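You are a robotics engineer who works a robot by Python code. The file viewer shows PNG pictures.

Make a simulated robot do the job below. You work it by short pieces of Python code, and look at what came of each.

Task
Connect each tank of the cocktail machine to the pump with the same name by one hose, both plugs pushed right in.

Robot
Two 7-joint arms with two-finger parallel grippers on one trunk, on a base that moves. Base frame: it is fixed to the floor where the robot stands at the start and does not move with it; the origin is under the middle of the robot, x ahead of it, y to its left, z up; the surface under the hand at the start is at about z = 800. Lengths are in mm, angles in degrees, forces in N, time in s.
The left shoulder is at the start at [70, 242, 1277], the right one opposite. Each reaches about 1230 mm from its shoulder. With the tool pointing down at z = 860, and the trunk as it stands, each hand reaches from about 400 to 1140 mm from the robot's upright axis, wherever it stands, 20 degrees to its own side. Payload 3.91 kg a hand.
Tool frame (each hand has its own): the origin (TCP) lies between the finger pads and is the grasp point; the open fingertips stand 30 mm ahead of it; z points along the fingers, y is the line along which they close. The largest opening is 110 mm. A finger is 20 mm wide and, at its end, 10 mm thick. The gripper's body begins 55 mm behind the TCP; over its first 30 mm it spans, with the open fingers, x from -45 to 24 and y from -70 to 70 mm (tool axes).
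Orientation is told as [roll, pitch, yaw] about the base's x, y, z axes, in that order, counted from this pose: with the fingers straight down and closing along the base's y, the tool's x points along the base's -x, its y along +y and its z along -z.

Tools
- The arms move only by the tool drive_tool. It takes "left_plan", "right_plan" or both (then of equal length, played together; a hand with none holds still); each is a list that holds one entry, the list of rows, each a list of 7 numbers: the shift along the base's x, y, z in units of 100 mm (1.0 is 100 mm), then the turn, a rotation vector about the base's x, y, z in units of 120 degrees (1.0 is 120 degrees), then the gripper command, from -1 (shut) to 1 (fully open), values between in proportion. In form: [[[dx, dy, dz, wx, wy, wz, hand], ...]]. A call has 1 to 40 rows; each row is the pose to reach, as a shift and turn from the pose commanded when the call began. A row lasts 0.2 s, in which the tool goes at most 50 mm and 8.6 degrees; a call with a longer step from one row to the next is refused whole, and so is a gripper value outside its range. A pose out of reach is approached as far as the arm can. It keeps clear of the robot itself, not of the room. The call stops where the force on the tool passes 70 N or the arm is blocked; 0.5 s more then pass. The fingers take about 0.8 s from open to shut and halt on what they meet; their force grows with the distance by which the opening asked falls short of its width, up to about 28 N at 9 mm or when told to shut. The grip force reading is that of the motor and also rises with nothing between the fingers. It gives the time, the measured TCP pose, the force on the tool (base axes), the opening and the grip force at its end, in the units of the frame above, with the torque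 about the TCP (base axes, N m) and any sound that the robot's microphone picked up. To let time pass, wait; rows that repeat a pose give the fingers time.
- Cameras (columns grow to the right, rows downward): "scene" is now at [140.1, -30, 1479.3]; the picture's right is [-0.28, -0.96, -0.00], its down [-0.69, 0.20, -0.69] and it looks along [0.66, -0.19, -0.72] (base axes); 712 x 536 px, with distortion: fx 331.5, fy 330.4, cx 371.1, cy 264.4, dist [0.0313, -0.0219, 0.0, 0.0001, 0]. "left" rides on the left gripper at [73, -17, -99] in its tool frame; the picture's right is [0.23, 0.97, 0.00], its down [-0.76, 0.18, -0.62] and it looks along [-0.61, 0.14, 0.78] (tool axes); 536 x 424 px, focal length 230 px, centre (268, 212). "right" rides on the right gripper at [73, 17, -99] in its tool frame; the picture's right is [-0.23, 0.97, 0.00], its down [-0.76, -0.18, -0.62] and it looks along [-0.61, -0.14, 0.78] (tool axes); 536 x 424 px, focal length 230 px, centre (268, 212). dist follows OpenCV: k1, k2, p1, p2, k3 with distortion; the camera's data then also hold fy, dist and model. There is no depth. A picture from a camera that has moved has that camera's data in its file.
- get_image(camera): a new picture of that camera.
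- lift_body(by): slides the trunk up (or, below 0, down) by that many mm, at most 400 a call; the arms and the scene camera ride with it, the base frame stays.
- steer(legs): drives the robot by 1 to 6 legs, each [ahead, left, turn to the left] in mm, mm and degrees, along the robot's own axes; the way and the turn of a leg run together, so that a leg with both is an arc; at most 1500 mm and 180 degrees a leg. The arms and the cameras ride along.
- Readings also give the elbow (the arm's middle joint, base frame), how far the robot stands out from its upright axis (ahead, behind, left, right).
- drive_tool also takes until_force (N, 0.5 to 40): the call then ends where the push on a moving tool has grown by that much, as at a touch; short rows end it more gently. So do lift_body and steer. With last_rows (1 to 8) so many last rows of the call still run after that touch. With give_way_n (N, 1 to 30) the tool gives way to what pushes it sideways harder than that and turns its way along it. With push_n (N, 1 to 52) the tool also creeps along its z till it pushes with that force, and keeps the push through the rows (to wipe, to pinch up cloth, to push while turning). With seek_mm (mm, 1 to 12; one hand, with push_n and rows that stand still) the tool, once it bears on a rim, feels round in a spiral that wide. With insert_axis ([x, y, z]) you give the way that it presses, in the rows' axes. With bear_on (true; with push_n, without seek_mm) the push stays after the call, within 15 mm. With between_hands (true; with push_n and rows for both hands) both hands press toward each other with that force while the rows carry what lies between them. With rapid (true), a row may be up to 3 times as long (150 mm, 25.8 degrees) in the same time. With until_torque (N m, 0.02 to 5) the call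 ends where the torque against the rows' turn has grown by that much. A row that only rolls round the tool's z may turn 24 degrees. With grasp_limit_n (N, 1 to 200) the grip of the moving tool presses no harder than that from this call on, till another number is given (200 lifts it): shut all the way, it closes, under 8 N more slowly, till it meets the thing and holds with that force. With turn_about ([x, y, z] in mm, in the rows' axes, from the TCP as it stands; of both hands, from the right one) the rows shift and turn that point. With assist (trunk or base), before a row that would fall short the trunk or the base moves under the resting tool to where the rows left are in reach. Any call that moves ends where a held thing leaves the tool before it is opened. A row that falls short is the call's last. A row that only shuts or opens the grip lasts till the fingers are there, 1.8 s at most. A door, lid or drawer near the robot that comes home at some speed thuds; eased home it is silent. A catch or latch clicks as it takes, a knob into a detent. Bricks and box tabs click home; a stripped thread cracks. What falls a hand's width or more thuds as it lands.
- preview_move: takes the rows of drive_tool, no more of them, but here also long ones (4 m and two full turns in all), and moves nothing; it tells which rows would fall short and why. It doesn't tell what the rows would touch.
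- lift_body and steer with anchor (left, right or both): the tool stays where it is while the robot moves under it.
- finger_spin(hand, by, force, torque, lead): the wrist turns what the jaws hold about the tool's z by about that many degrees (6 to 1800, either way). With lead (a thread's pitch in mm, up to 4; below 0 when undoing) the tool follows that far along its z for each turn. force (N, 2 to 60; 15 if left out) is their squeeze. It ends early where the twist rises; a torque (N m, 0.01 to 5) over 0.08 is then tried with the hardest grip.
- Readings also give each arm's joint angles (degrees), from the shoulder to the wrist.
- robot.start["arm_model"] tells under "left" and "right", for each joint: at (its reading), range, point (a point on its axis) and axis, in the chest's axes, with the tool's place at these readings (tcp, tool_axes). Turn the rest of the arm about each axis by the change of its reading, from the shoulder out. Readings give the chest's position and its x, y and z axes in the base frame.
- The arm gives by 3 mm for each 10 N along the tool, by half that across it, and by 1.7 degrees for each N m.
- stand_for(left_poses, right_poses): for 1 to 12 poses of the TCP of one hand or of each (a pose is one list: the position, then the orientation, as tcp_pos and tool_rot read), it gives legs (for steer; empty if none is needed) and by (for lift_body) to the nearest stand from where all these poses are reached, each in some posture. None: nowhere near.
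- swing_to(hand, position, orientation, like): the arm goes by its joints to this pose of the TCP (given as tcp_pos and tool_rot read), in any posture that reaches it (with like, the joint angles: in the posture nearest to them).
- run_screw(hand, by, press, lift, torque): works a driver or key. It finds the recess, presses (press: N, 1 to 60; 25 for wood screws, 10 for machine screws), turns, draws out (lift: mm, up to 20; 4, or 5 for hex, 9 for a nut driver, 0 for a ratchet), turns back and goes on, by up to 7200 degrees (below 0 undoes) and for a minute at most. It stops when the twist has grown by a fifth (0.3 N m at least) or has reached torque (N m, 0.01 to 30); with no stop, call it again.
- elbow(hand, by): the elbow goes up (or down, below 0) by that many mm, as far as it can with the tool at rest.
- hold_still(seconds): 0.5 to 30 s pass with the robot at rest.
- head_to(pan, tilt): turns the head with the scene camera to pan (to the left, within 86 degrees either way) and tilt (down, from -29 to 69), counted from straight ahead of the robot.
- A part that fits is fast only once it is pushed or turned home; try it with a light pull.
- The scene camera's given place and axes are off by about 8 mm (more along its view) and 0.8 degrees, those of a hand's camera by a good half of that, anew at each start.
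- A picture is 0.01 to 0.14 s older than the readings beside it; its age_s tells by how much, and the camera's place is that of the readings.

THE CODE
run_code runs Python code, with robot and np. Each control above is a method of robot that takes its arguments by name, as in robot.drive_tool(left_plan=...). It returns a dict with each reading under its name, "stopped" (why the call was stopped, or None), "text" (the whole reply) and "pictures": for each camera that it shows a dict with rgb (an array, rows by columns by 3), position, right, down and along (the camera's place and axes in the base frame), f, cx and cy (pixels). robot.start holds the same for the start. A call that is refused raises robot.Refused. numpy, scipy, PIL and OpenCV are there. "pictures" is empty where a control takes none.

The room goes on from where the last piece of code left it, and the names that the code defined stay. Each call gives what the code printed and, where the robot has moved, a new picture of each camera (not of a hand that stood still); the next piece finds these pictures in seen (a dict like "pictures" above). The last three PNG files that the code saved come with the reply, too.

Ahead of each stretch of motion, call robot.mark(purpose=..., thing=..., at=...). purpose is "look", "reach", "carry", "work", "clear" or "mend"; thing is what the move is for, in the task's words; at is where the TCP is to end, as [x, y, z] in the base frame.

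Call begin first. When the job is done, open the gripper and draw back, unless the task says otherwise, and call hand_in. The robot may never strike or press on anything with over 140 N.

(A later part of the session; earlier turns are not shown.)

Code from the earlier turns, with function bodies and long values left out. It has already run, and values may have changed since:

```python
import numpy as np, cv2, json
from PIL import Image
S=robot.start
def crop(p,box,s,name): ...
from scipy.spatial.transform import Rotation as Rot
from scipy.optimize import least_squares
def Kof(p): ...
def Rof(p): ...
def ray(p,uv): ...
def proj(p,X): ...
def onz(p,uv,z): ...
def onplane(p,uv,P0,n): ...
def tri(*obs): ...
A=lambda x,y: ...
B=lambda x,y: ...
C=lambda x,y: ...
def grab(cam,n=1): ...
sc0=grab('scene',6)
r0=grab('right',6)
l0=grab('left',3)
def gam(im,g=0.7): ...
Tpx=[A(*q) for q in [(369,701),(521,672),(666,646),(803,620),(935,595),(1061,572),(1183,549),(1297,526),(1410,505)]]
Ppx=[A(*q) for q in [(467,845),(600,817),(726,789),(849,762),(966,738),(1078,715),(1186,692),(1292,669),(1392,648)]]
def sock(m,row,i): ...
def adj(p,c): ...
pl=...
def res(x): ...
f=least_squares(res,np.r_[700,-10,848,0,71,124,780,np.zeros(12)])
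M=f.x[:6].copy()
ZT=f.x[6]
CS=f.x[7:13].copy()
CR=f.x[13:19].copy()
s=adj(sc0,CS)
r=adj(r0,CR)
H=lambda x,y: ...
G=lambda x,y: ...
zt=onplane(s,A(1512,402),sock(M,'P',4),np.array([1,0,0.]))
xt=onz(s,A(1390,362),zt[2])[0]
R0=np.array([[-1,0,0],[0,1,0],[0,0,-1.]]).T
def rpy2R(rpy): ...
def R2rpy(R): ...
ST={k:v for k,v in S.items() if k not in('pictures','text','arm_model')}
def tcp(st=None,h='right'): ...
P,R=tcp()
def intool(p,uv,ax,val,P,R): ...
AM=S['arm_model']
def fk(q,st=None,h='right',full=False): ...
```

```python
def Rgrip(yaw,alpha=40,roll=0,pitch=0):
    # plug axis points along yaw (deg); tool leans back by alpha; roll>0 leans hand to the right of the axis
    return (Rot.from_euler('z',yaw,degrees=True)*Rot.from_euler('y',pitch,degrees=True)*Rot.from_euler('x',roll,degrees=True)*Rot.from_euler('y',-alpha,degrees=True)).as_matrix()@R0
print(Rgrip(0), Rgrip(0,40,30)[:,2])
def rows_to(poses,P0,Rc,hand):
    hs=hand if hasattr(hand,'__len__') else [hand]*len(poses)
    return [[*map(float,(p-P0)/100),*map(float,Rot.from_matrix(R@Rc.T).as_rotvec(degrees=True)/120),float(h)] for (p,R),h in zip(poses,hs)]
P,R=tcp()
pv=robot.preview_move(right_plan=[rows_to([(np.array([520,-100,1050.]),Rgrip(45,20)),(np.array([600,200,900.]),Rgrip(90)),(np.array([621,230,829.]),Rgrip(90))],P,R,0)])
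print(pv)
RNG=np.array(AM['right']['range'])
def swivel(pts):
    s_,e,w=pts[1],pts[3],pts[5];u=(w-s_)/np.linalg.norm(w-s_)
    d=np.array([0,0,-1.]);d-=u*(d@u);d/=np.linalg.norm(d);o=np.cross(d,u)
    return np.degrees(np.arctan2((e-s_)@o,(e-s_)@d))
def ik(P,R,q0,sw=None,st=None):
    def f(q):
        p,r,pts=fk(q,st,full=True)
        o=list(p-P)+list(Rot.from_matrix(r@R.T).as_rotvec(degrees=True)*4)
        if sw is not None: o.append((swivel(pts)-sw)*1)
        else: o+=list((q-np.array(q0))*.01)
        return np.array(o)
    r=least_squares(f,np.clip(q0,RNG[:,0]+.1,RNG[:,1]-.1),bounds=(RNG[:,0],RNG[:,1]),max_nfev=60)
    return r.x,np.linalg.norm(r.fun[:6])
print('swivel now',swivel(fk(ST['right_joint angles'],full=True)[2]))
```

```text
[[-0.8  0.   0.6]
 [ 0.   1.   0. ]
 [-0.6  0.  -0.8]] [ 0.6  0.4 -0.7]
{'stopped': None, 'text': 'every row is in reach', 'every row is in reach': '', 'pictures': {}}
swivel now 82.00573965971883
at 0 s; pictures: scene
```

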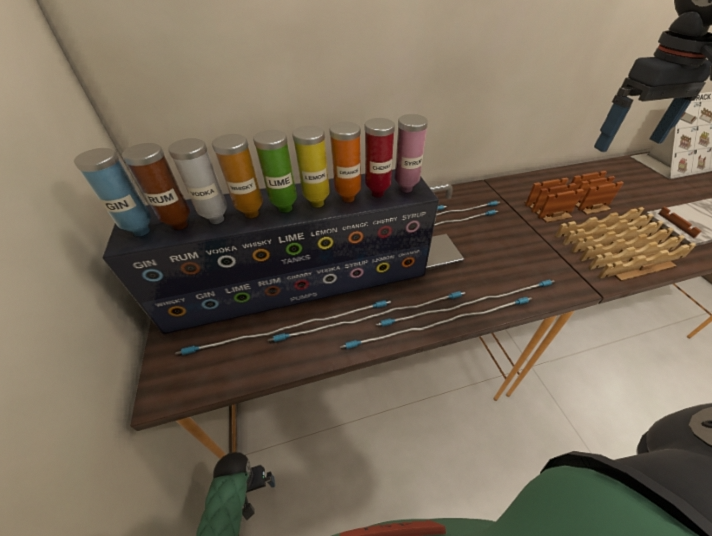

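```python
def boxd(p,lo,hi): return np.linalg.norm(np.maximum(np.maximum(np.array(lo)-p,p-np.array(hi)),0),axis=-1)
OBS={'mach':([690,-365,798],[800,312,1054]),'tanks':([715,-335,1054],[780,285,1220]),'table':([487,-2000,770],[1100,342,798]),'wall':([-500,375,0],[2000,400,2000]),'spout':([738,-425,1005],[756,-360,1055]),'back':([1110,-2000,0],[1200,400,2000])}
def clear(pts):
    t=np.linspace(0,1,15)[:,None]
    seg=np.vstack([pts[1]+(pts[3]-pts[1])*t,pts[3]+(pts[4]-pts[3])*t,pts[4]+(pts[5]-pts[4])*t])
    d={k:boxd(seg,*v).min() for k,v in OBS.items()};k=min(d,key=d.get);return k,int(d[k])
def stance(dx,dy,dz):
    st=dict(ST);st['chest position']=np.array(S['chest position'])+[dx,dy,dz];return st
tests={'L h4':([621,230,829],Rgrip(90)),'L h2':([571,-220,829],Rgrip(90)),'R -150':([620,-135,829],Rgrip(-90)),'R -450':([620,-435,829],Rgrip(-90)),'P0':([655,252,892],Rgrip(0)),'T0':([655,252,1012],Rgrip(0)),'T4':([655,-25,1012],Rgrip(0)),'T8':([655,-303,1012],Rgrip(0))}
for d in [(0,0,0),(0,0,150),(-100,0,100)]:
    st=stance(*d);print('== stance',d)
    for n,(p,R_) in tests.items():
        for sw in (30,60,90):
            best=None
            for q0 in ([40,40,-60,100,-30,60,-100],[40,60,-30,100,-80,90,-100],[40,60,-30,100,-80,90,0]):
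                q,e=ik(np.array(p,float),R_,q0,sw,st)
                if best is None or e<best[1]-.1: best=(q,e)
            q,e=best;pts=fk(q,st,full=True)[2]
            print(n,sw,q.round(0),round(e),'sw',round(swivel(pts)),clear(pts),pts[3].round(0))
```

```text
== stance (0, 0, 0)
L h4 30 [  29.    8.  -51.  101. -130.   77.  150.] 0 sw 30 ('table', 59) [ 354. -285.  818.]
L h4 60 [  50.   17.  -76.  101. -118.   57.  164.] 0 sw 60 ('mach', 69) [ 477. -370.  943.]
L h4 90 [  70.   18. -100.  100. -106.   38.  172.] 6 sw 86 ('mach', 63) [ 562. -375. 1091.]
L h2 30 [   2.   25.   -6.  119. -113.   98.  120.] 0 sw 30 ('mach', 119) [ 124. -471.  789.]
L h2 60 [  11.   49.  -28.  119. -100.   73.  128.] 0 sw 60 ('mach', 119) [ 172. -640.  924.]
L h2 90 [ 47.  65. -76. 119. -87.  46. 130.] 0 sw 90 ('mach', 119) [ 268. -718. 1108.]
R -150 30 [  66.   32.  -96.  109. -122.  115.  -11.] 18 sw 85 ('mach', 70) [ 505. -501. 1082.]
R -150 60 [  69.   31.  -99.  109. -120.  115.   -9.] 9 sw 88 ('mach', 70) [ 517. -493. 1099.]
R -150 90 [  71.   30. -102.  109. -118.  115.   -8.] 0 sw 91 ('mach', 70) [ 527. -485. 1115.]
R -450 30 [  17.   48.  -33.  115. -164.  115.  -61.] 28 sw 60 ('mach', 84) [ 210. -633.  929.]
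R -450 60 [  33.   56.  -55.  114. -150.  115.  -47.] 9 sw 75 ('mach', 73) [ 267. -674. 1015.]
R -450 90 [  55.   60.  -83.  114. -138.  109.  -35.] 0 sw 90 ('mach', 70) [ 322. -692. 1110.]
P0 30 [  53.    4.  -79.  101. -164.  100.  -98.] 11 sw 57 ('wall', 123) [ 506. -240.  955.]
P0 60 [  55.    4.  -83.  101. -164.   99.  -95.] 0 sw 61 ('wall', 123) [ 519. -244.  974.]
P0 90 [  77.    3. -104.  101. -145.   88.  -74.] 0 sw 90 ('mach', 103) [ 597. -232. 1148.]
T0 30 [  54.    0.  -70.  106. -164.  110. -105.] 7 sw 51 ('wall', 124) [ 516. -212.  970.]
T0 60 [  61.    2.  -77.  106. -158.  107.  -98.] 0 sw 60 ('wall', 123) [ 547. -229. 1020.]
T0 90 [  84.    4.  -97.  106. -137.   94.  -76.] 0 sw 90 ('tanks', 106) [ 609. -240. 1212.]
T4 30 [  38.   23.  -50.  128. -164.  108. -123.] 7 sw 44 ('table', 127) [ 405. -431.  895.]
T4 60 [  51.   31.  -65.  128. -156.  103. -108.] 0 sw 60 ('mach', 176) [ 457. -490.  990.]
T4 90 [  82.   35.  -97.  128. -142.   89.  -84.] 0 sw 90 ('tanks', 161) [ 529. -523. 1208.]
T8 30 [  13.   28.   -7.  133. -158.  100. -156.] 0 sw 30 ('tanks', 182) [ 216. -494.  820.]
T8 60 [  24.   53.  -28.  133. -147.   87. -131.] 0 sw 60 ('tanks', 182) [ 236. -666.  984.]
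T8 90 [  71.   69.  -85.  133. -142.   70. -107.] 0 sw 90 ('tanks', 182) [ 285. -735. 1207.]
== stance (0, 0, 150)
L h4 30 [  25.    8.  -54.   89. -131.   65.  140.] 0 sw 30 ('mach', 69) [ 315. -287.  946.]
L h4 60 [  44.   16.  -81.   89. -118.   47.  155.] 0 sw 60 ('mach', 69) [ 440. -353. 1047.]
L h4 90 [  64.   14. -108.   89. -109.   27.  169.] 0 sw 90 ('mach', 69) [ 546. -340. 1186.]
L h2 30 [  -3.   23.   -8.  106. -119.   89.  107.] 0 sw 30 ('mach', 119) [  84. -446.  926.]
L h2 60 [   7.   44.  -33.  106. -104.   66.  116.] 0 sw 60 ('mach', 119) [ 149. -606. 1033.]
L h2 90 [ 37.  58. -76. 106. -89.  41. 119.] 0 sw 90 ('mach', 119) [ 267. -683. 1180.]
R -150 30 [  41.   28.  -77.   98. -150.  115.  -27.] 21 sw 65 ('mach', 73) [ 399. -468. 1060.]
R -150 60 [  48.   28.  -86.   97. -142.  115.  -20.] 6 sw 73 ('mach', 70) [ 437. -467. 1098.]
R -150 90 [  62.   27. -105.   97. -127.  107.  -10.] 0 sw 90 ('mach', 70) [ 506. -453. 1184.]
R -450 30 [  19.   45.  -44.  101. -164.  109.  -54.] 11 sw 64 ('mach', 63) [ 226. -606. 1057.]
R -450 60 [  21.   46.  -48.  101. -164.  108.  -52.] 2 sw 67 ('mach', 68) [ 233. -615. 1069.]
R -450 90 [  45.   54.  -82.  102. -147.  101.  -35.] 0 sw 90 ('mach', 70) [ 320. -656. 1182.]
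P0 30 [  52.    4.  -91.   91. -164.   87.  -90.] 16 sw 64 ('wall', 121) [ 498. -243. 1095.]
P0 60 [  55.    4.  -96.   91. -164.   86.  -85.] 4 sw 70 ('wall', 122) [ 514. -242. 1116.]
P0 90 [  69.    1. -111.   91. -153.   80.  -71.] 0 sw 90 ('wall', 123) [ 570. -213. 1219.]
T0 30 [  53.    4.  -82.   99. -164.   97.  -96.] 11 sw 58 ('wall', 123) [ 504. -244. 1103.]
T0 60 [  55.    4.  -86.  100. -164.   96.  -93.] 1 sw 62 ('wall', 123) [ 518. -247. 1122.]
T0 90 [  75.    2. -106.  100. -147.   87.  -73.] 0 sw 90 ('tanks', 118) [ 592. -229. 1282.]
T4 30 [  39.   31.  -65.  121. -164.   92. -111.] 17 sw 56 ('tanks', 169) [ 385. -493. 1065.]
T4 60 [  48.   34.  -76.  121. -164.   90. -102.] 4 sw 65 ('tanks', 179) [ 424. -511. 1117.]
T4 90 [  72.   34. -104.  121. -156.   82.  -81.] 0 sw 90 ('tanks', 171) [ 516. -511. 1275.]
T8 30 [   1.   28.   -9.  126. -164.   82. -157.] 3 sw 33 ('tanks', 181) [ 119. -491.  948.]
T8 60 [  12.   50.  -31.  126. -159.   74. -132.] 0 sw 60 ('tanks', 182) [ 176. -645. 1080.]
T8 90 [  52.   65.  -81.  126. -157.   64. -104.] 0 sw 90 ('tanks', 182) [ 278. -718. 1273.]
== stance (-100, 0, 100)
L h4 30 [  32.    4.  -49.   81. -126.   69.  135.] 0 sw 30 ('mach', 69) [ 276. -252.  930.]
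L h4 60 [  48.   13.  -76.   81. -109.   51.  146.] 0 sw 60 ('mach', 69) [ 377. -326. 1029.]
L h4 90 [  67.   13. -103.   81.  -91.   32.  151.] 0 sw 90 ('mach', 69) [ 461. -327. 1164.]
L h2 30 [  10.   23.  -11.   99. -116.   91.  110.] 0 sw 30 ('mach', 119) [  89. -451.  892.]
L h2 60 [ 21.  43. -38.  99. -99.  69. 117.] 0 sw 60 ('mach', 119) [ 141. -597. 1005.]
L h2 90 [ 49.  55. -81.  99. -80.  45. 116.] 0 sw 90 ('mach', 119) [ 234. -663. 1160.]
R -150 30 [  46.   25.  -73.   89. -151.  115.  -35.] 22 sw 64 ('mach', 73) [ 341. -439. 1035.]
R -150 60 [  53.   25.  -82.   89. -142.  115.  -29.] 6 sw 73 ('mach', 70) [ 374. -441. 1076.]
R -150 90 [  66.   25. -101.   88. -126.  107.  -20.] 0 sw 90 ('mach', 70) [ 429. -436. 1163.]
R -450 30 [  28.   41.  -44.   93. -164.  110.  -61.] 9 sw 60 ('mach', 65) [ 197. -576. 1016.]
R -450 60 [  30.   42.  -47.   93. -164.  110.  -59.] 1 sw 63 ('mach', 69) [ 201. -583. 1025.]
R -450 90 [  55.   50.  -85.   93. -141.  100.  -40.] 0 sw 90 ('mach', 70) [ 281. -630. 1161.]
P0 30 [  52.    3.  -81.   84. -164.   83. -101.] 13 sw 59 ('wall', 124) [ 404. -230. 1052.]
P0 60 [  55.    3.  -85.   84. -164.   83.  -97.] 2 sw 64 ('wall', 123) [ 417. -234. 1071.]
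P0 90 [  72.    1. -106.   84. -149.   76.  -80.] 0 sw 90 ('wall', 123) [ 481. -220. 1197.]
T0 30 [  54.    2.  -72.   91. -164.   93. -107.] 9 sw 54 ('wall', 125) [ 414. -225. 1067.]
T0 60 [  58.    3.  -78.   91. -162.   92. -102.] 0 sw 60 ('wall', 123) [ 432. -234. 1094.]
T0 90 [  78.    3. -101.   91. -143.   82.  -83.] 0 sw 90 ('wall', 123) [ 499. -237. 1260.]
T4 30 [  39.   25.  -53.  112. -164.   91. -124.] 10 sw 48 ('tanks', 175) [ 304. -440.  999.]
T4 60 [  48.   29.  -66.  112. -161.   88. -113.] 0 sw 60 ('tanks', 182) [ 344. -479. 1064.]
T4 90 [  76.   33.  -98.  112. -148.   77.  -90.] 0 sw 90 ('tanks', 182) [ 429. -505. 1256.]
T8 30 [  15.   26.  -12.  117. -162.   86. -159.] 0 sw 30 ('tanks', 182) [ 130. -472.  914.]
T8 60 [  27.   48.  -37.  117. -152.   75. -134.] 0 sw 60 ('tanks', 182) [ 169. -632. 1058.]
T8 90 [  65.   61.  -85.  117. -147.   62. -110.] 0 sw 90 ('tanks', 182) [ 239. -697. 1255.]
at 0 s; pictures: none, as the robot has not moved
```

```python
from scipy.spatial.transform import Slerp
from scipy.interpolate import PchipInterpolator
LOG=[];CMD=[tcp()[0].copy(),tcp()[1].copy(),1.0]
def upd(r,show=True):
    global ST
    ST={**ST,**{k:v for k,v in r.items() if k not in('pictures','text')}}
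    LOG.append(r['text'])
    if show:
        pts=fk(ST['right_joint angles'],full=True)[2]
        print('t',r.get('t'),'stop',r['stopped'],'| P',r.get('right_tcp_pos'),r.get('right_tool_rot'),'F',r.get('right_contact_force'),'w',r.get('right_grip_width'),r.get('right_grasp_force'))
        print('   q',r.get('right_joint angles'),'sw',round(swivel(pts)),clear(pts),'chest',r.get('chest position'))
        for k,v in r.items():
            if k not in S and k!='pictures': print('   +',k,v)
    return r
def g(w): return 2*w/110.-1
def path(way,v=40,w=7.5,start=None,ease=True):
    # way: list of (P,R,grip); smooth rows
    W=[tuple(start or CMD)]+[(np.array(p,float),R,h) for p,R,h in way]
    cost=[max(np.linalg.norm(b[0]-a[0])/v,np.degrees(Rot.from_matrix(b[1]@a[1].T).magnitude())/w,1e-3) for a,b in zip(W,W[1:])]
    s=np.r_[0,np.cumsum(cost)]
    fp=PchipInterpolator(s,np.array([x[0] for x in W])) if len(W)>2 else (lambda u:W[0][0]+np.outer(u/s[-1],W[1][0]-W[0][0]))
    fr=Slerp(s,Rot.from_matrix([x[1] for x in W]))
    n=max(1,int(np.ceil(s[-1])))+(1 if ease and s[-1]>1 else 0)
    while True:
        wt=np.ones(n)
        if ease and n>2: wt[0]=.6;wt[-1]=.45
        u=np.clip(np.cumsum(wt)/wt.sum()*s[-1],0,s[-1])
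        Ps=fp(u);Rs=fr(u)
        dp=np.linalg.norm(np.diff(np.vstack([W[0][0],Ps]),axis=0),axis=1).max()
        RR=Rot.concatenate([Rot.from_matrix(W[0][1][None]),Rs]);dr=np.degrees((RR[1:]*RR[:-1].inv()).magnitude()).max()
        if dp<min(49,v*1.3) and dr<8.4: break
        n+=1
    hs=np.interp(u,s,[x[2] for x in W])
    return [(p,R_) for p,R_ in zip(Ps,Rs.as_matrix())],list(np.clip(hs,-1,1))
def check(poses):
    q=np.array(ST['right_joint angles']);sw=swivel(fk(q,full=True)[2]);worst=('',999)
    for p,R_ in poses:
        q,e=ik(p,R_,q);c=clear(fk(q,full=True)[2])
        if c[1]<worst[1]: worst=c
    return worst,q.round(0),round(e,1)
def run(poses,hs,show=True,**kw):
    r=None
    for i in range(0,len(poses),40):
        pp,hh=poses[i:i+40],hs[i:i+40]
        r=upd(robot.drive_tool(right_plan=[rows_to(pp,CMD[0],CMD[1],hh)],**kw),show)
        if r['stopped'] or any(k in kw for k in('push_n','give_way_n')):
            CMD[0],CMD[1]=tcp();CMD[2]=hh[-1];break
        CMD[0],CMD[1],CMD[2]=pp[-1][0].copy(),pp[-1][1].copy(),hh[-1]
    return r
def go(way,v=40,w=7.5,hold=0,pre=True,show=True,**kw):
    poses,hs=path(way,v,w)
    if pre:
        pv=robot.preview_move(right_plan=[rows_to(poses[:40],CMD[0],CMD[1],hs[:40])])
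        if 'every row is in reach' not in pv['text']:
            print('PREVIEW',pv['text']);raise RuntimeError('preview')
    return run(poses+[poses[-1]]*hold,hs+[hs[-1]]*hold,show,**kw)
PICS=[]
def snap(n=3,cam='right'):
    p=grab(cam,n);p['P'],p['R']=tcp();p['w']=ST['right_grip_width'];p['cam']=cam;p['id']=len(PICS);PICS.append(p);return p
r0['P'],r0['R']=tcp()
robot.mark(purpose='reach',thing='left plug of the first hose',at=[621,230,829])
r=upd(robot.lift_body(by=130));print(r['text'])
CMD[0]=CMD[0]+[0,0,130]
p1=snap();s1=snap(3,'scene')
print('cam in tool',p1['R'].T@(p1['position']-p1['P']))
r=go([([540,-250,1130],Rgrip(20,25),g(70))])
p2=snap();print('cam in tool',p2['R'].T@(p2['position']-p2['P']),CMD[0],R2rpy(CMD[1]))
crop(gam(p1['rgb']),(0,0,536,424),2,'a.png')
crop(gam(p2['rgb']),(0,0,536,424),3,'b.png')
```

```text
t 2.2 stop None | P [536.3, -615.5, 1386.5] [0.0, 0.2, 0.0] F [0.3, 0.7, 0.1] w 110.0 0.1
   q [39.1, 94.1, -21.1, 116.0, -79.0, 104.8, -154.7] sw 82 ('tanks', 490) chest [5.5, -6.9, 1405.3]
t: 2.2
left_tcp_pos: [439.2, 241.7, 447.3]
left_tool_rot: [0.1, 0.1, 0.0]
left_contact_force: [1.0, -0.4, 1.3]
left_wrist_torque: [0.01, -0.01, 0.01]
left_grip_width: 110.0
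left_grasp_force: 0.0
left_joint angles: [-11.7, 5.2, -6.6, 78.7, 4.1, -66.4, 5.9]
left_elbow: [-1.7, 287.0, 872.9]
right_tcp_pos: [536.3, -615.5, 1386.5]
right_tool_rot: [0.0, 0.2, 0.0]
right_contact_force: [0.3, 0.7, 0.1]
right_wrist_torque: [0.02, -0.01, 0.0]
right_grip_width: 110.0
right_grasp_force: 0.1
right_joint angles: [39.1, 94.1, -21.1, 116.0, -79.0, 104.8, -154.7]
right_elbow: [80.8, -783.9, 1448.9]
trunk travel left (down, up): [-852.0, 88.0]
robot x, y, heading: [2.4, 0.1, 0.1]
stands out: [597.0, 270.0, 351.0, 871.0]
chest position: [5.5, -6.9, 1405.3]
chest axes: [[1.0, 0.0001, -0.0039], [0.0, 1.0, 0.0039], [0.0039, -0.0039, 1.0]]
head pan, tilt: [-16.1, 46.0]
cam in tool [ 74.2  16.8 -99.7]
t 6.1 stop None | P [537.1, -250.5, 1132.4] [0.4, -25.0, 19.8] F [-0.5, 0.2, 0.5] w 70.5 0.1
   q [31.4, 62.0, -40.5, 143.3, -127.2, 87.9, -134.6] sw 70 ('tanks', 271) chest [7.0, -3.8, 1405.6]
   + right joints allow a turn about the tool's z of [330.0, -40.0]
cam in tool [ 74.7  18.3 -99.5] [ 540. -250. 1130.] [ -0. -25.  20.]
at 6 s; pictures: scene, right, left, a.png, b.png
```

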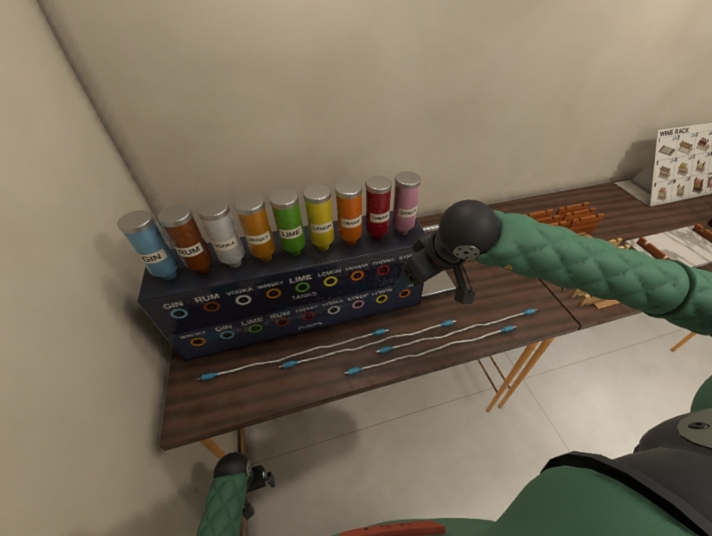

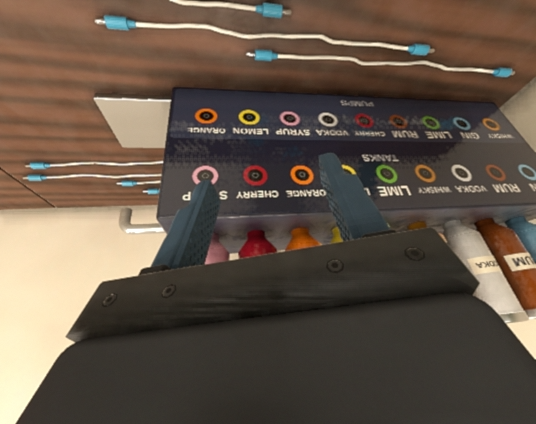

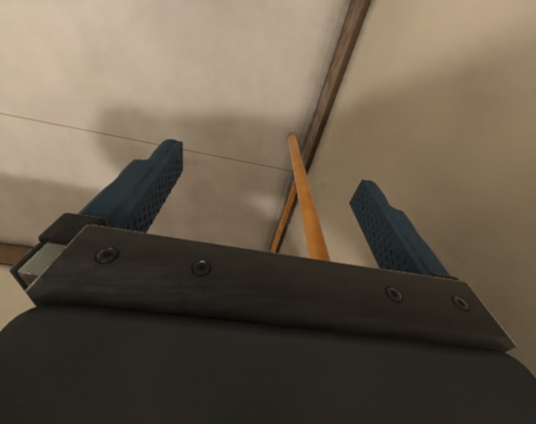

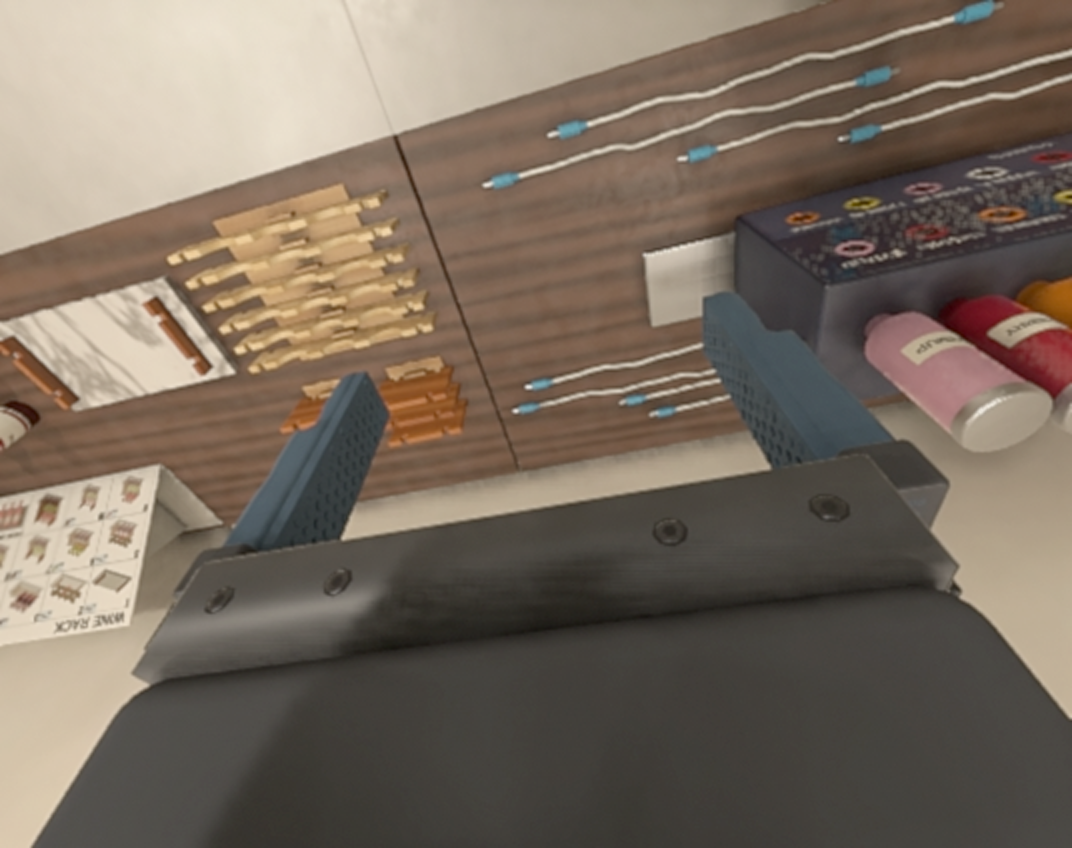

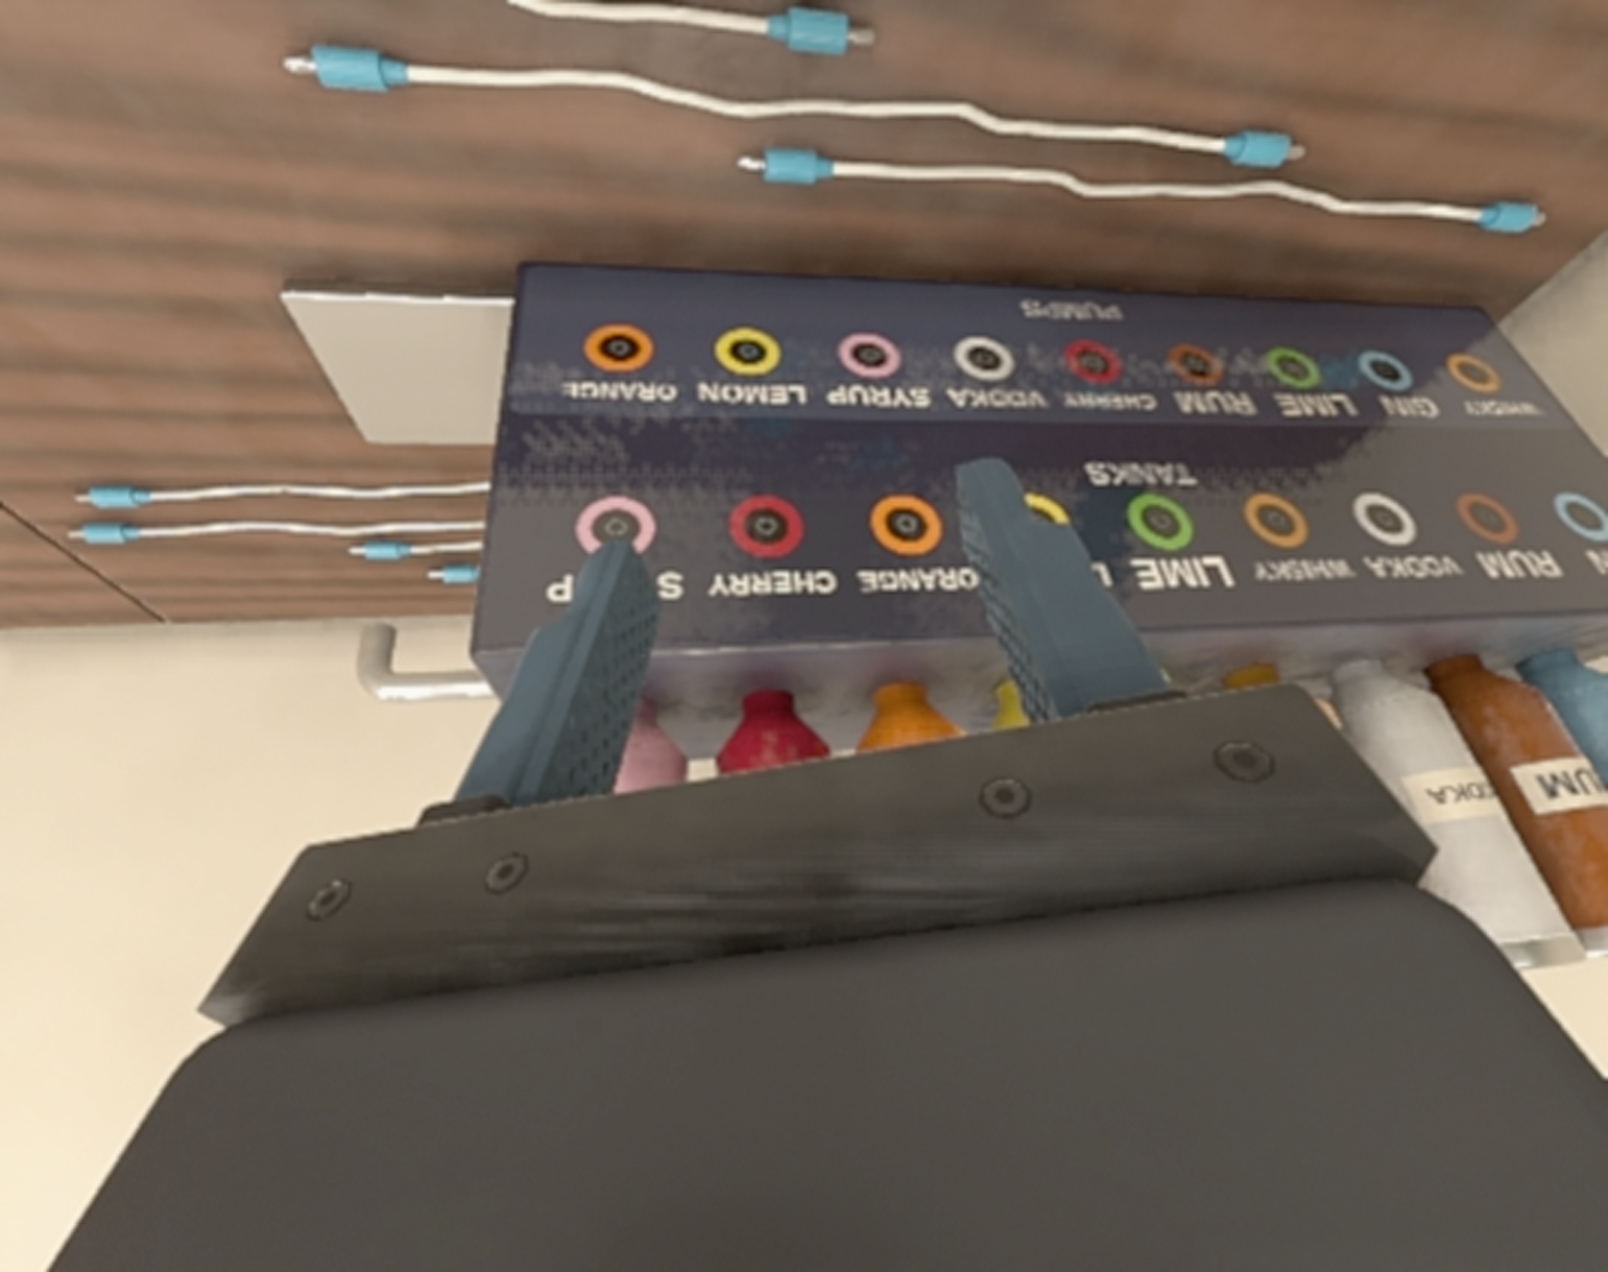

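```python
print(p1['position']-r0['position'], p2['position']-(CMD[0]+CMD[1]@np.array([74.3,17,-99.6])))
from scipy.ndimage import map_coordinates, gaussian_filter
def samp(p,X,order=1):
    uv=proj(p,X.reshape(-1,3));im=p['rgb'].astype(float)
    return np.stack([map_coordinates(im[...,c],[uv[:,1],uv[:,0]],order=order,mode='constant') for c in range(3)],-1).reshape(X.shape[:-1]+(3,))
def face_axes(m):
    a=np.radians(m[3]);return np.array([np.cos(a),np.sin(a),0]),np.array([-np.sin(a),np.cos(a),0]),np.array([0,0,1.])
def patch(p,c,eu,ev,hu,hv,res=.25):
    u=np.arange(-hu,hu+1e-6,res);v=np.arange(-hv,hv+1e-6,res)
    X=c+u[None,:,None]*eu+v[:,None,None]*ev
    return np.clip(samp(p,X,3),0,255).astype(np.uint8)
RO,RI=16.5,9.5
def ringfit(p,c,m=None,search=8,ang=None,rad=None):
    m=M if m is None else m
    n,ey,ez=face_axes(m)
    th=np.radians(np.arange(0,360,6) if ang is None else ang);d=np.cos(th)[:,None]*ey+np.sin(th)[:,None]*ez
    px=1/np.linalg.norm(proj(p,c+ez)[0]-proj(p,c)[0]);e=max(.8,px*.9)
    res=.5;h=search+24
    u=np.arange(-h,h+1e-6,res);X=c+u[None,:,None]*ey+u[:,None,None]*ez
    im=samp(p,X)
    def at(y,z): return np.stack([map_coordinates(im[...,k],[(z+h)/res,(y+h)/res],order=1) for k in range(3)],-1)
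    cs,sn=np.cos(th),np.sin(th)
    def score(y,z,ro=RO,ri=RI):
        y=np.asarray(y)[...,None];z=np.asarray(z)[...,None]
        f=lambda r:at(y+r*cs,z+r*sn).max(-1)
        return (f(ro-e)-f(ro+e)+f(ri+e)-f(ri-e)).mean(-1)
    gy,gz=np.meshgrid(np.arange(-search,search+.1,1.),np.arange(-search,search+.1,1.))
    sc=score(gy,gz);k=np.unravel_index(sc.argmax(),sc.shape)
    from scipy.optimize import minimize
    if rad:
        r=minimize(lambda x:-score(*x),[gy[k],gz[k],RO,RI],method='Nelder-Mead',options=dict(initial_simplex=np.array([gy[k],gz[k],RO,RI])+np.vstack([np.zeros(4),np.eye(4)*.7]),xatol=.02))
    else:
        r=minimize(lambda x:-score(*x),[gy[k],gz[k]],method='Nelder-Mead',options=dict(initial_simplex=np.array([gy[k],gz[k]])+np.vstack([np.zeros(2),np.eye(2)*.7]),xatol=.02))
    X=c+r.x[0]*ey+r.x[1]*ez
    return proj(p,X)[0],r.x,-r.fun
q=adj(p2,CR);ims=[]
for row in 'TP':
    rr=[]
    for i in range(9):
        uv,x,s_=ringfit(q,sock(M,row,i),search=10,rad=True);print(row,i,uv,x,round(s_))
        n,ey,ez=face_axes(M);rr.append(patch(q,sock(M,row,i),-ey,-ez,25,25,.3))
    ims.append(np.hstack(rr))
Image.fromarray(np.vstack(ims)).save('a.png')
crop(p2,(230,30,310,70),14,'b.png')
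```

```text
[  0.8  -0.2 129.6] [-3.6  0.4  2.2]
T 0 [526.9 171.3] [-4.3  4.7 15.4 10.7] 103
T 1 [495.2 172.1] [-2.3  5.6 17.  10.7] 64
T 2 [461.  172.4] [-1.   5.5 17.1 10.5] 170
T 3 [424.8 172.9] [ 0.1  5.5 17.1 10.6] 125
T 4 [386.4 173.3] [ 1.3  5.4 17.2 10.7] 132
T 5 [347.5 170.9] [ 7.2 -0.  11.2  3.9] 93
T 6 [301.6 174.3] [ 3.   5.3 17.4 10.3] 243
T 7 [254.9 174.8] [ 3.7  5.2 17.4 10.5] 146
T 8 [204.9 175.3] [ 4.4  5.1 17.2 10.8] 182
P 0 [490.6 123.8] [-3.6  7.1 17.3 10.1] 93
P 1 [461.2 123. ] [-2.5  7.  17.3 10.1] 104
P 2 [430.5 122.1] [-1.1  7.  17.4 10.6] 82
P 3 [398.  121.1] [ 0.1  6.8 17.5 10.2] 67
P 4 [363.8 120.1] [ 1.1  6.6 17.7 10.3] 82
P 5 [327.6 119. ] [ 1.9  6.4 17.4 10.3] 220
P 6 [289.3 117.9] [ 2.8  6.4 17.2 10.2] 229
P 7 [248.8 116.7] [ 3.4  6.3 17.3 10.1] 270
P 8 [205.9 115.4] [ 4.1  6.1 17.4 10.4] 243
at 6 s; pictures: a.png, b.png
```

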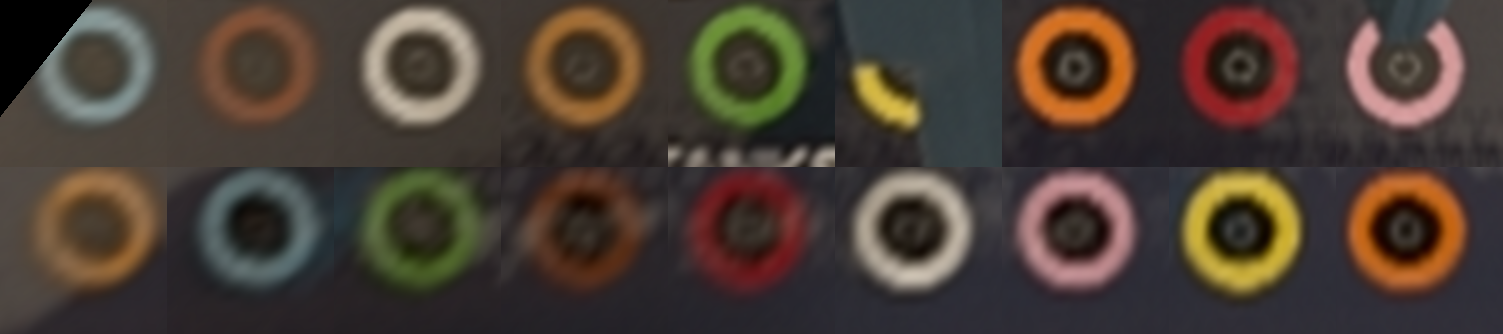

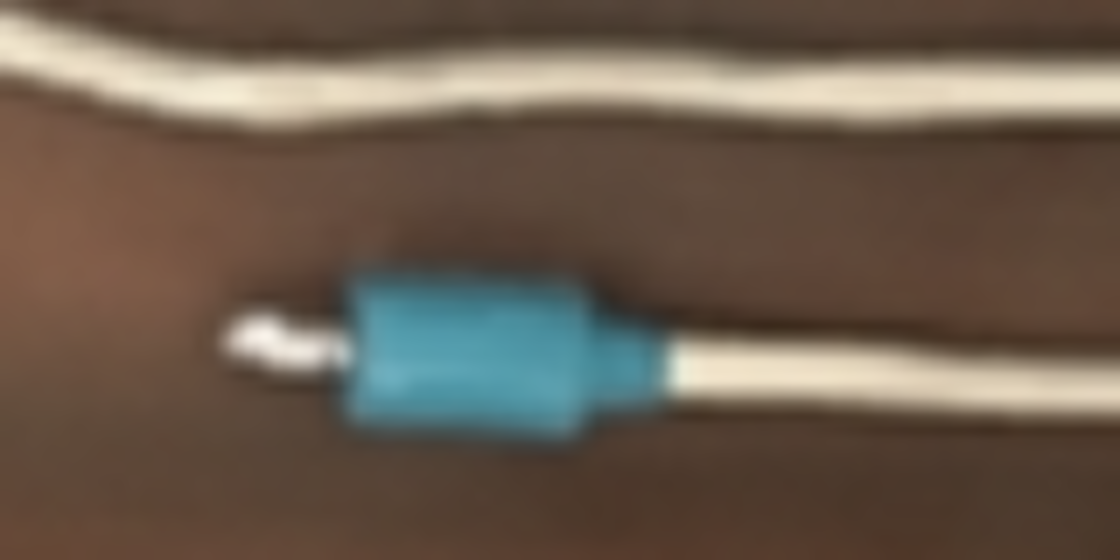

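```python
RO,RI=17.2,10.3
OB=[] # (pic, row, i, uv, sigma)
for i in range(9):
    OB+=[(sc0,'T',i,np.array(Tpx[i]),.3),(sc0,'P',i,np.array(Ppx[i]),.3)]
for row,i,c in [('T',8,C(1077,595)),('T',7,C(1266,555)),('P',8,C(919,501)),('P',7,C(1065,467)),('P',6,C(1218,432))]: OB.append((r0,row,i,np.array(c),.3))
sc0['cam']='scene';r0['cam']='right';sc0['id']=-2;r0['id']=-1
def addobs(p,socks,search=8,sig=.15,ang=None):
    q=adj(p,CR if p['cam']=='right' else CS)
    for row,i in socks:
        uv,x,s_=ringfit(q,sock(M,row,i),search=search,ang=ang)
        if s_>40: OB.append((p,row,i,uv,sig))
        else: print('weak',row,i,x,s_)
addobs(p2,[('T',i) for i in (1,2,3,4,6,7,8)]+[('P',i) for i in range(9)],10)
addobs(s1,[(r_,i) for r_ in 'TP' for i in range(9)],8,.25)
def blue(p):
    im=p['rgb'].astype(float);r_,g_,b_=im[...,0],im[...,1],im[...,2]
    return np.clip((g_+b_)/2-r_,0,None)*(g_>70)
def bluec(p,uv,rad=14):
    b=blue(p);u,v=np.round(uv).astype(int);y0,x0=max(v-rad,0),max(u-rad,0);w=b[y0:v+rad+1,x0:u+rad+1];w=np.clip((w-10)/ (0.6*w.max()-10),0,1)
    yy,xx=np.mgrid[:w.shape[0],:w.shape[1]];return np.array([(w*xx).sum()/w.sum()+x0,(w*yy).sum()/w.sum()+y0])
PL={'h4L':[620.8,246.2],'h3L':[597.3,48.1],'h1L':[534,-110],'h2L':[571.5,-206],'h4R':[627.2,-212],'h3R':[602.6,-409.5],'h1R':[539.2,-568],'h2R':[574.8,-665],'h5R':[899.6,-692.4],'h6R':[945,-727],'h7R':[971,-535.5],'h8R':[1012,-483]}
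PO=[]
for p,names,rad in [(sc0,'h4L h3L h1L h2L h4R h3R h1R h2R h5R h6R',8),(s1,'h4L h3L h1L h2L h4R h3R h1R h2R',8),(r0,'h2L h4R h3R h1R h2R h5R h6R h7R h8R',9),(p1,'h1L h2L h4R h3R h1R h2R h5R h6R h7R h8R',9),(p2,'h4L h3L h2L h4R h3R h5R h6R h7R',18)]:
    q=adj(p,CR if p['cam']=='right' else CS)
    for n in names.split():
        uv0=proj(q,PL[n]+[ZT+7])[0];rr=8 if n[1] in '5678' else rad
        if n[1] in '5678': rr=5
        uv=bluec(p,bluec(p,uv0,rr),rr+1);PO.append((p,n,uv,.35))
def bundle(show=True):
    global M,CS,CR,ZP,PL
    pics={};[pics.setdefault(o[0]['id'],o[0]) for o in OB+PO];ids=list(pics);names=list(PL)
    def res(x,split=False):
        m=x[:6];zp=x[6];cs=x[7:13];cr=x[13:19];pl=x[19:19+2*len(names)].reshape(-1,2);d=x[19+2*len(names):].reshape(-1,6)
        Q={k:adj(pics[k],(cr if pics[k]['cam']=='right' else cs)+d[j]) for j,k in enumerate(ids)}
        o=[(proj(Q[p['id']],sock(m,row,i))[0]-uv)/s_ for p,row,i,uv,s_ in OB]
        o2=[(proj(Q[p['id']],[*pl[names.index(n)],zp])[0]-uv)/s_ for p,n,uv,s_ in PO]
        if split: return np.array(o),np.array(o2),d
        return np.r_[np.ravel(o),np.ravel(o2),cs[:3]/5,cs[3:]/.5,cr[:3]/3,cr[3:]/.3,np.ravel(d/np.array([.5,.5,.5,.08,.08,.08]))]
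    x0=np.r_[M,ZT+7,CS,CR,np.ravel([PL[n] for n in names]),np.zeros(6*len(ids))]
    f=least_squares(res,x0,loss='soft_l1',f_scale=2,x_scale='jac',max_nfev=25)
    x=f.x;M=x[:6].copy();ZP=x[6];CS=x[7:13].copy();CR=x[13:19].copy();PL={n:list(x[19+2*j:21+2*j]) for j,n in enumerate(names)}
    if show:
        with np.printoptions(precision=2):
            sd=np.sqrt(np.diag(np.linalg.inv(f.jac.T@f.jac)));o,o2,d=res(x,True)
            print('M',M,sd[:6],'\nZP',ZP,sd[6],'\nCS',CS,'\nCR',CR,sd[13:19],'\nrms',np.sqrt((o**2).mean()),np.sqrt((o2**2).mean()));print(dict(zip(ids,d)))
bundle();print({k:np.round(v,1) for k,v in PL.items()})
```

```text
M [689.14 -22.25 871.58   0.5   69.74 119.82] [2.2  2.97 2.72 0.2  0.2  0.39] 
ZP 807.1878173990212 2.853509995185245 
CS [ -0.27   0.03 -11.15   0.63   0.87  -0.32] 
CR [ 0.22 -1.77 -3.14  0.02  0.18  0.51] [2.41 2.3  2.03 0.09 0.17 0.13] 
rms 0.39080383475250796 0.4944267948096455
{-2: array([ 0.02, -0.01, -0.07,  0.01,  0.02,  0.02]), -1: array([ 0.39,  0.18, -0.03, -0.04,  0.04,  0.11]), 2: array([-0.22, -0.21, -0.03,  0.03,  0.03, -0.06]), 1: array([-0.02,  0.01, -0.01,  0.  , -0.01, -0.02]), 0: array([-0.15, -0.02, -0.02,  0.01, -0.06, -0.01])}
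{'h4L': array([622. , 248.7]), 'h3L': array([598.1,  48.2]), 'h1L': array([ 533.2, -109. ]), 'h2L': array([ 569. , -205.9]), 'h4R': array([ 627. , -206.2]), 'h3R': array([ 601.7, -406.9]), 'h1R': array([ 536. , -565.1]), 'h2R': array([ 571.5, -662.3]), 'h5R': array([ 896.5, -689. ]), 'h6R': array([ 941.5, -723.2]), 'h7R': array([ 970.4, -530.4]), 'h8R': array([1011.2, -478.7])}
at 6 s; pictures: none, as the robot has not moved
```

```python
ZT=800.
w1=[([565,10,1020],Rgrip(45,36),g(50))]
poses,hs=path(w1+[([608,195,885],Rgrip(86,40),g(40))]);print(check(poses),len(poses))
r=go(w1);p3=snap()
poses,hs=path([([608,195,885],Rgrip(86,40),g(40))]);print(check(poses))
crop(gam(p3['rgb']),(0,0,536,424),2,'a.png')
```

```text
(('mach', 90), array([  72.,   19., -111.,  101., -119.,   28., -172.]), np.float64(0.0)) 14
t 8.5 stop None | P [563.1, 10.6, 1022.4] [0.2, -36.0, 45.0] F [0.7, -0.1, 0.2] w 50.6 0.1
   q [33.7, 35.0, -60.8, 131.1, -148.8, 78.4, -149.9] sw 54 ('tanks', 233) chest [8.3, -0.9, 1405.1]
   + right joints allow a turn about the tool's z of [360.0, -100.0]
(('mach', 90), array([  72.,   19., -111.,  101., -119.,   28., -172.]), np.float64(0.0))
at 9 s; pictures: scene, right, a.png
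```

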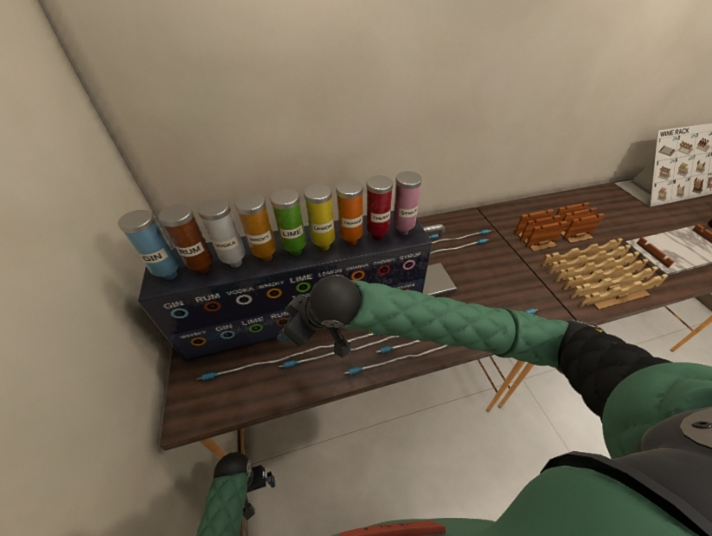

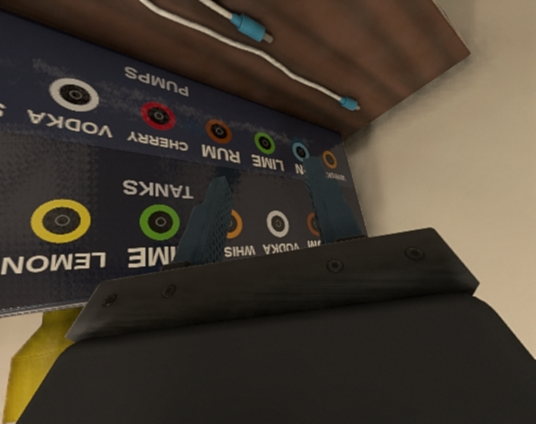

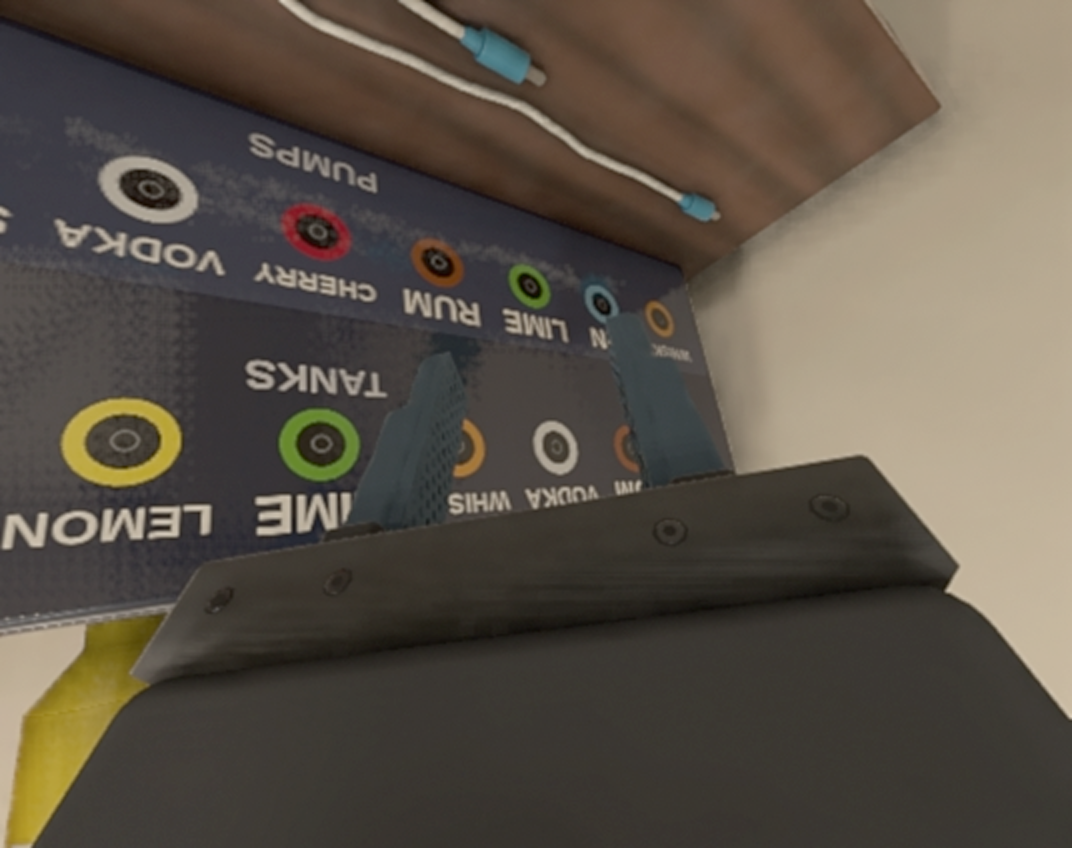

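```python
addobs(p3,[('T',5),('T',4),('T',2),('P',5),('P',4),('P',3),('P',2),('P',0)],6)
def wristflip(q): 
    q=np.array(q,float);q[4]=(q[4]+360)%360-180;q[5]*=-1;q[6]=(q[6]+360)%360-180;return q
RNG0=RNG.copy()
def scan(p,R_,st=None):
    global RNG
    RNG=RNG0.copy();RNG[4]=[-400,400];RNG[6]=[-400,400];RNG[5]=[0,170]
    q=np.array([35,35,-60,110,-140,80,-120.]);out=[]
    for sw in (20,35,50,65,80,95,110):
        q,e=ik(np.array(p,float),R_,q,sw,st);pts=fk(q,st,full=True)[2]
        qa=q.copy();qa[[4,6]]=(qa[[4,6]]+180)%360-180;qb=wristflip(qa)
        ok=lambda z:int(min(np.min(z-RNG0[:,0]),np.min(RNG0[:,1]-z)))
        out.append(f'{sw}:q7={q[6]:.0f},A{ok(qa)},B{ok(qb)},c{clear(pts)[1]}'+('!' if e>1 else ''))
    RNG=RNG0.copy();return ' | '.join(out)
tests={'L h4':([622,235,831],Rgrip(88)),'L h4 80':([620,235,831],Rgrip(80)),'L h3':([598,35,831],Rgrip(90)),'L h1':([533,-122,831],Rgrip(90)),'L h2':([569,-220,831],Rgrip(90)),'R -100':([620,-100,831],Rgrip(-90)),'R -100 a30':([620,-100,831],Rgrip(-90,30)),'R -250':([600,-250,831],Rgrip(-90)),'R -450':([620,-435,831],Rgrip(-90)),'P0':([655,257,894],Rgrip(0)),'T0':([655,257,1014],Rgrip(0)),'T4':([655,-25,1014],Rgrip(0))}
for n,(p,R_) in tests.items(): print(n,scan(p,R_))
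print(robot.preview_move(right_plan=[rows_to([(np.array([608,195,885.]),Rgrip(86)),(np.array([622,235,831.]),Rgrip(86))],CMD[0],CMD[1],0)])['text'])
```

```text
L h4 20:q7=-221,A26,B26,c72 | 35:q7=-213,A25,B32,c72 | 50:q7=-205,A17,B37,c72 | 65:q7=-198,A9,B39,c72 | 80:q7=-190,A1,B39,c72 | 95:q7=-180,A-7,B34,c72 | 110:q7=-167,A5,B22,c68
L h4 80 20:q7=-212,A21,B27,c91 | 35:q7=-203,A14,B33,c91 | 50:q7=-193,A5,B37,c91 | 65:q7=-184,A-4,B39,c91 | 80:q7=-173,A0,B39,c91 | 95:q7=-159,A13,B33,c90 | 110:q7=-138,A21,B21,c81
L h3 20:q7=-235,A33,B33,c92 | 35:q7=-228,A39,B39,c92 | 50:q7=-221,A32,B39,c92 | 65:q7=-214,A26,B39,c92 | 80:q7=-208,A19,B39,c92 | 95:q7=-201,A13,B39,c92 | 110:q7=-191,A3,B22,c92
L h1 20:q7=-247,A24,B24,c157 | 35:q7=-240,A29,B29,c157 | 50:q7=-234,A29,B29,c157 | 65:q7=-229,A29,B29,c157 | 80:q7=-223,A29,B29,c157 | 95:q7=-218,A29,B29,c157 | 110:q7=-213,A24,B25,c157
L h2 20:q7=-256,A17,B17,c121 | 35:q7=-250,A28,B28,c121 | 50:q7=-245,A34,B34,c121 | 65:q7=-242,A34,B34,c121 | 80:q7=-239,A34,B34,c121 | 95:q7=-239,A34,B34,c121 | 110:q7=-243,A33,B33,c121
R -100 20:q7=-65,A-11,B-11,c70 | 35:q7=-50,A-14,B-13,c70 | 50:q7=-36,A-12,B-12,c70 | 65:q7=-23,A-7,B-7,c70 | 80:q7=-13,A0,B0,c70 | 95:q7=-5,A9,B-2,c70 | 110:q7=-0,A20,B-7,c70
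R -100 a30 20:q7=-62,A-7,B-7,c70 | 35:q7=-48,A-9,B-8,c70 | 50:q7=-34,A-5,B-5,c70 | 65:q7=-23,A0,B0,c70 | 80:q7=-13,A9,B5,c70 | 95:q7=-6,A18,B-1,c70 | 110:q7=-1,A22,B-6,c70
R -250 20:q7=-77,A-4,B-4,c90 | 35:q7=-63,A-8,B-8,c90 | 50:q7=-48,A-8,B-8,c90 | 65:q7=-34,A-4,B-4,c90 | 80:q7=-23,A1,B1,c90 | 95:q7=-13,A10,B5,c90 | 110:q7=-6,A20,B-2,c90
R -450 20:q7=-93,A8,B8,c70 | 35:q7=-80,A-3,B4,c70 | 50:q7=-67,A-15,B2,c70 | 65:q7=-54,A-1,B4,c70 | 80:q7=-42,A8,B8,c70 | 95:q7=-32,A15,B15,c70 | 110:q7=-23,A23,B14,c70
P0 20:q7=-122,A0,B18,c118 | 35:q7=-111,A-9,B23,c118 | 50:q7=-100,A-12,B24,c118 | 65:q7=-89,A-3,B26,c118 | 80:q7=-78,A6,B25,c118 | 95:q7=-68,A14,B22,c118 | 110:q7=-58,A17,B17,c111
T0 20:q7=-127,A-1,B16,c118 | 35:q7=-115,A-12,B14,c118 | 50:q7=-103,A-8,B14,c118 | 65:q7=-91,A2,B17,c118 | 80:q7=-80,A12,B22,c118 | 95:q7=-70,A21,B24,c113 | 110:q7=-61,A20,B20,c118
T4 20:q7=-143,A-9,B19,c182 | 35:q7=-129,A-14,B19,c182 | 50:q7=-116,A-6,B20,c182 | 65:q7=-103,A0,B21,c182 | 80:q7=-90,A6,B21,c182 | 95:q7=-77,A11,B21,c161 | 110:q7=-65,A15,B21,c156
every row is in reach
at 9 s; pictures: scene
```

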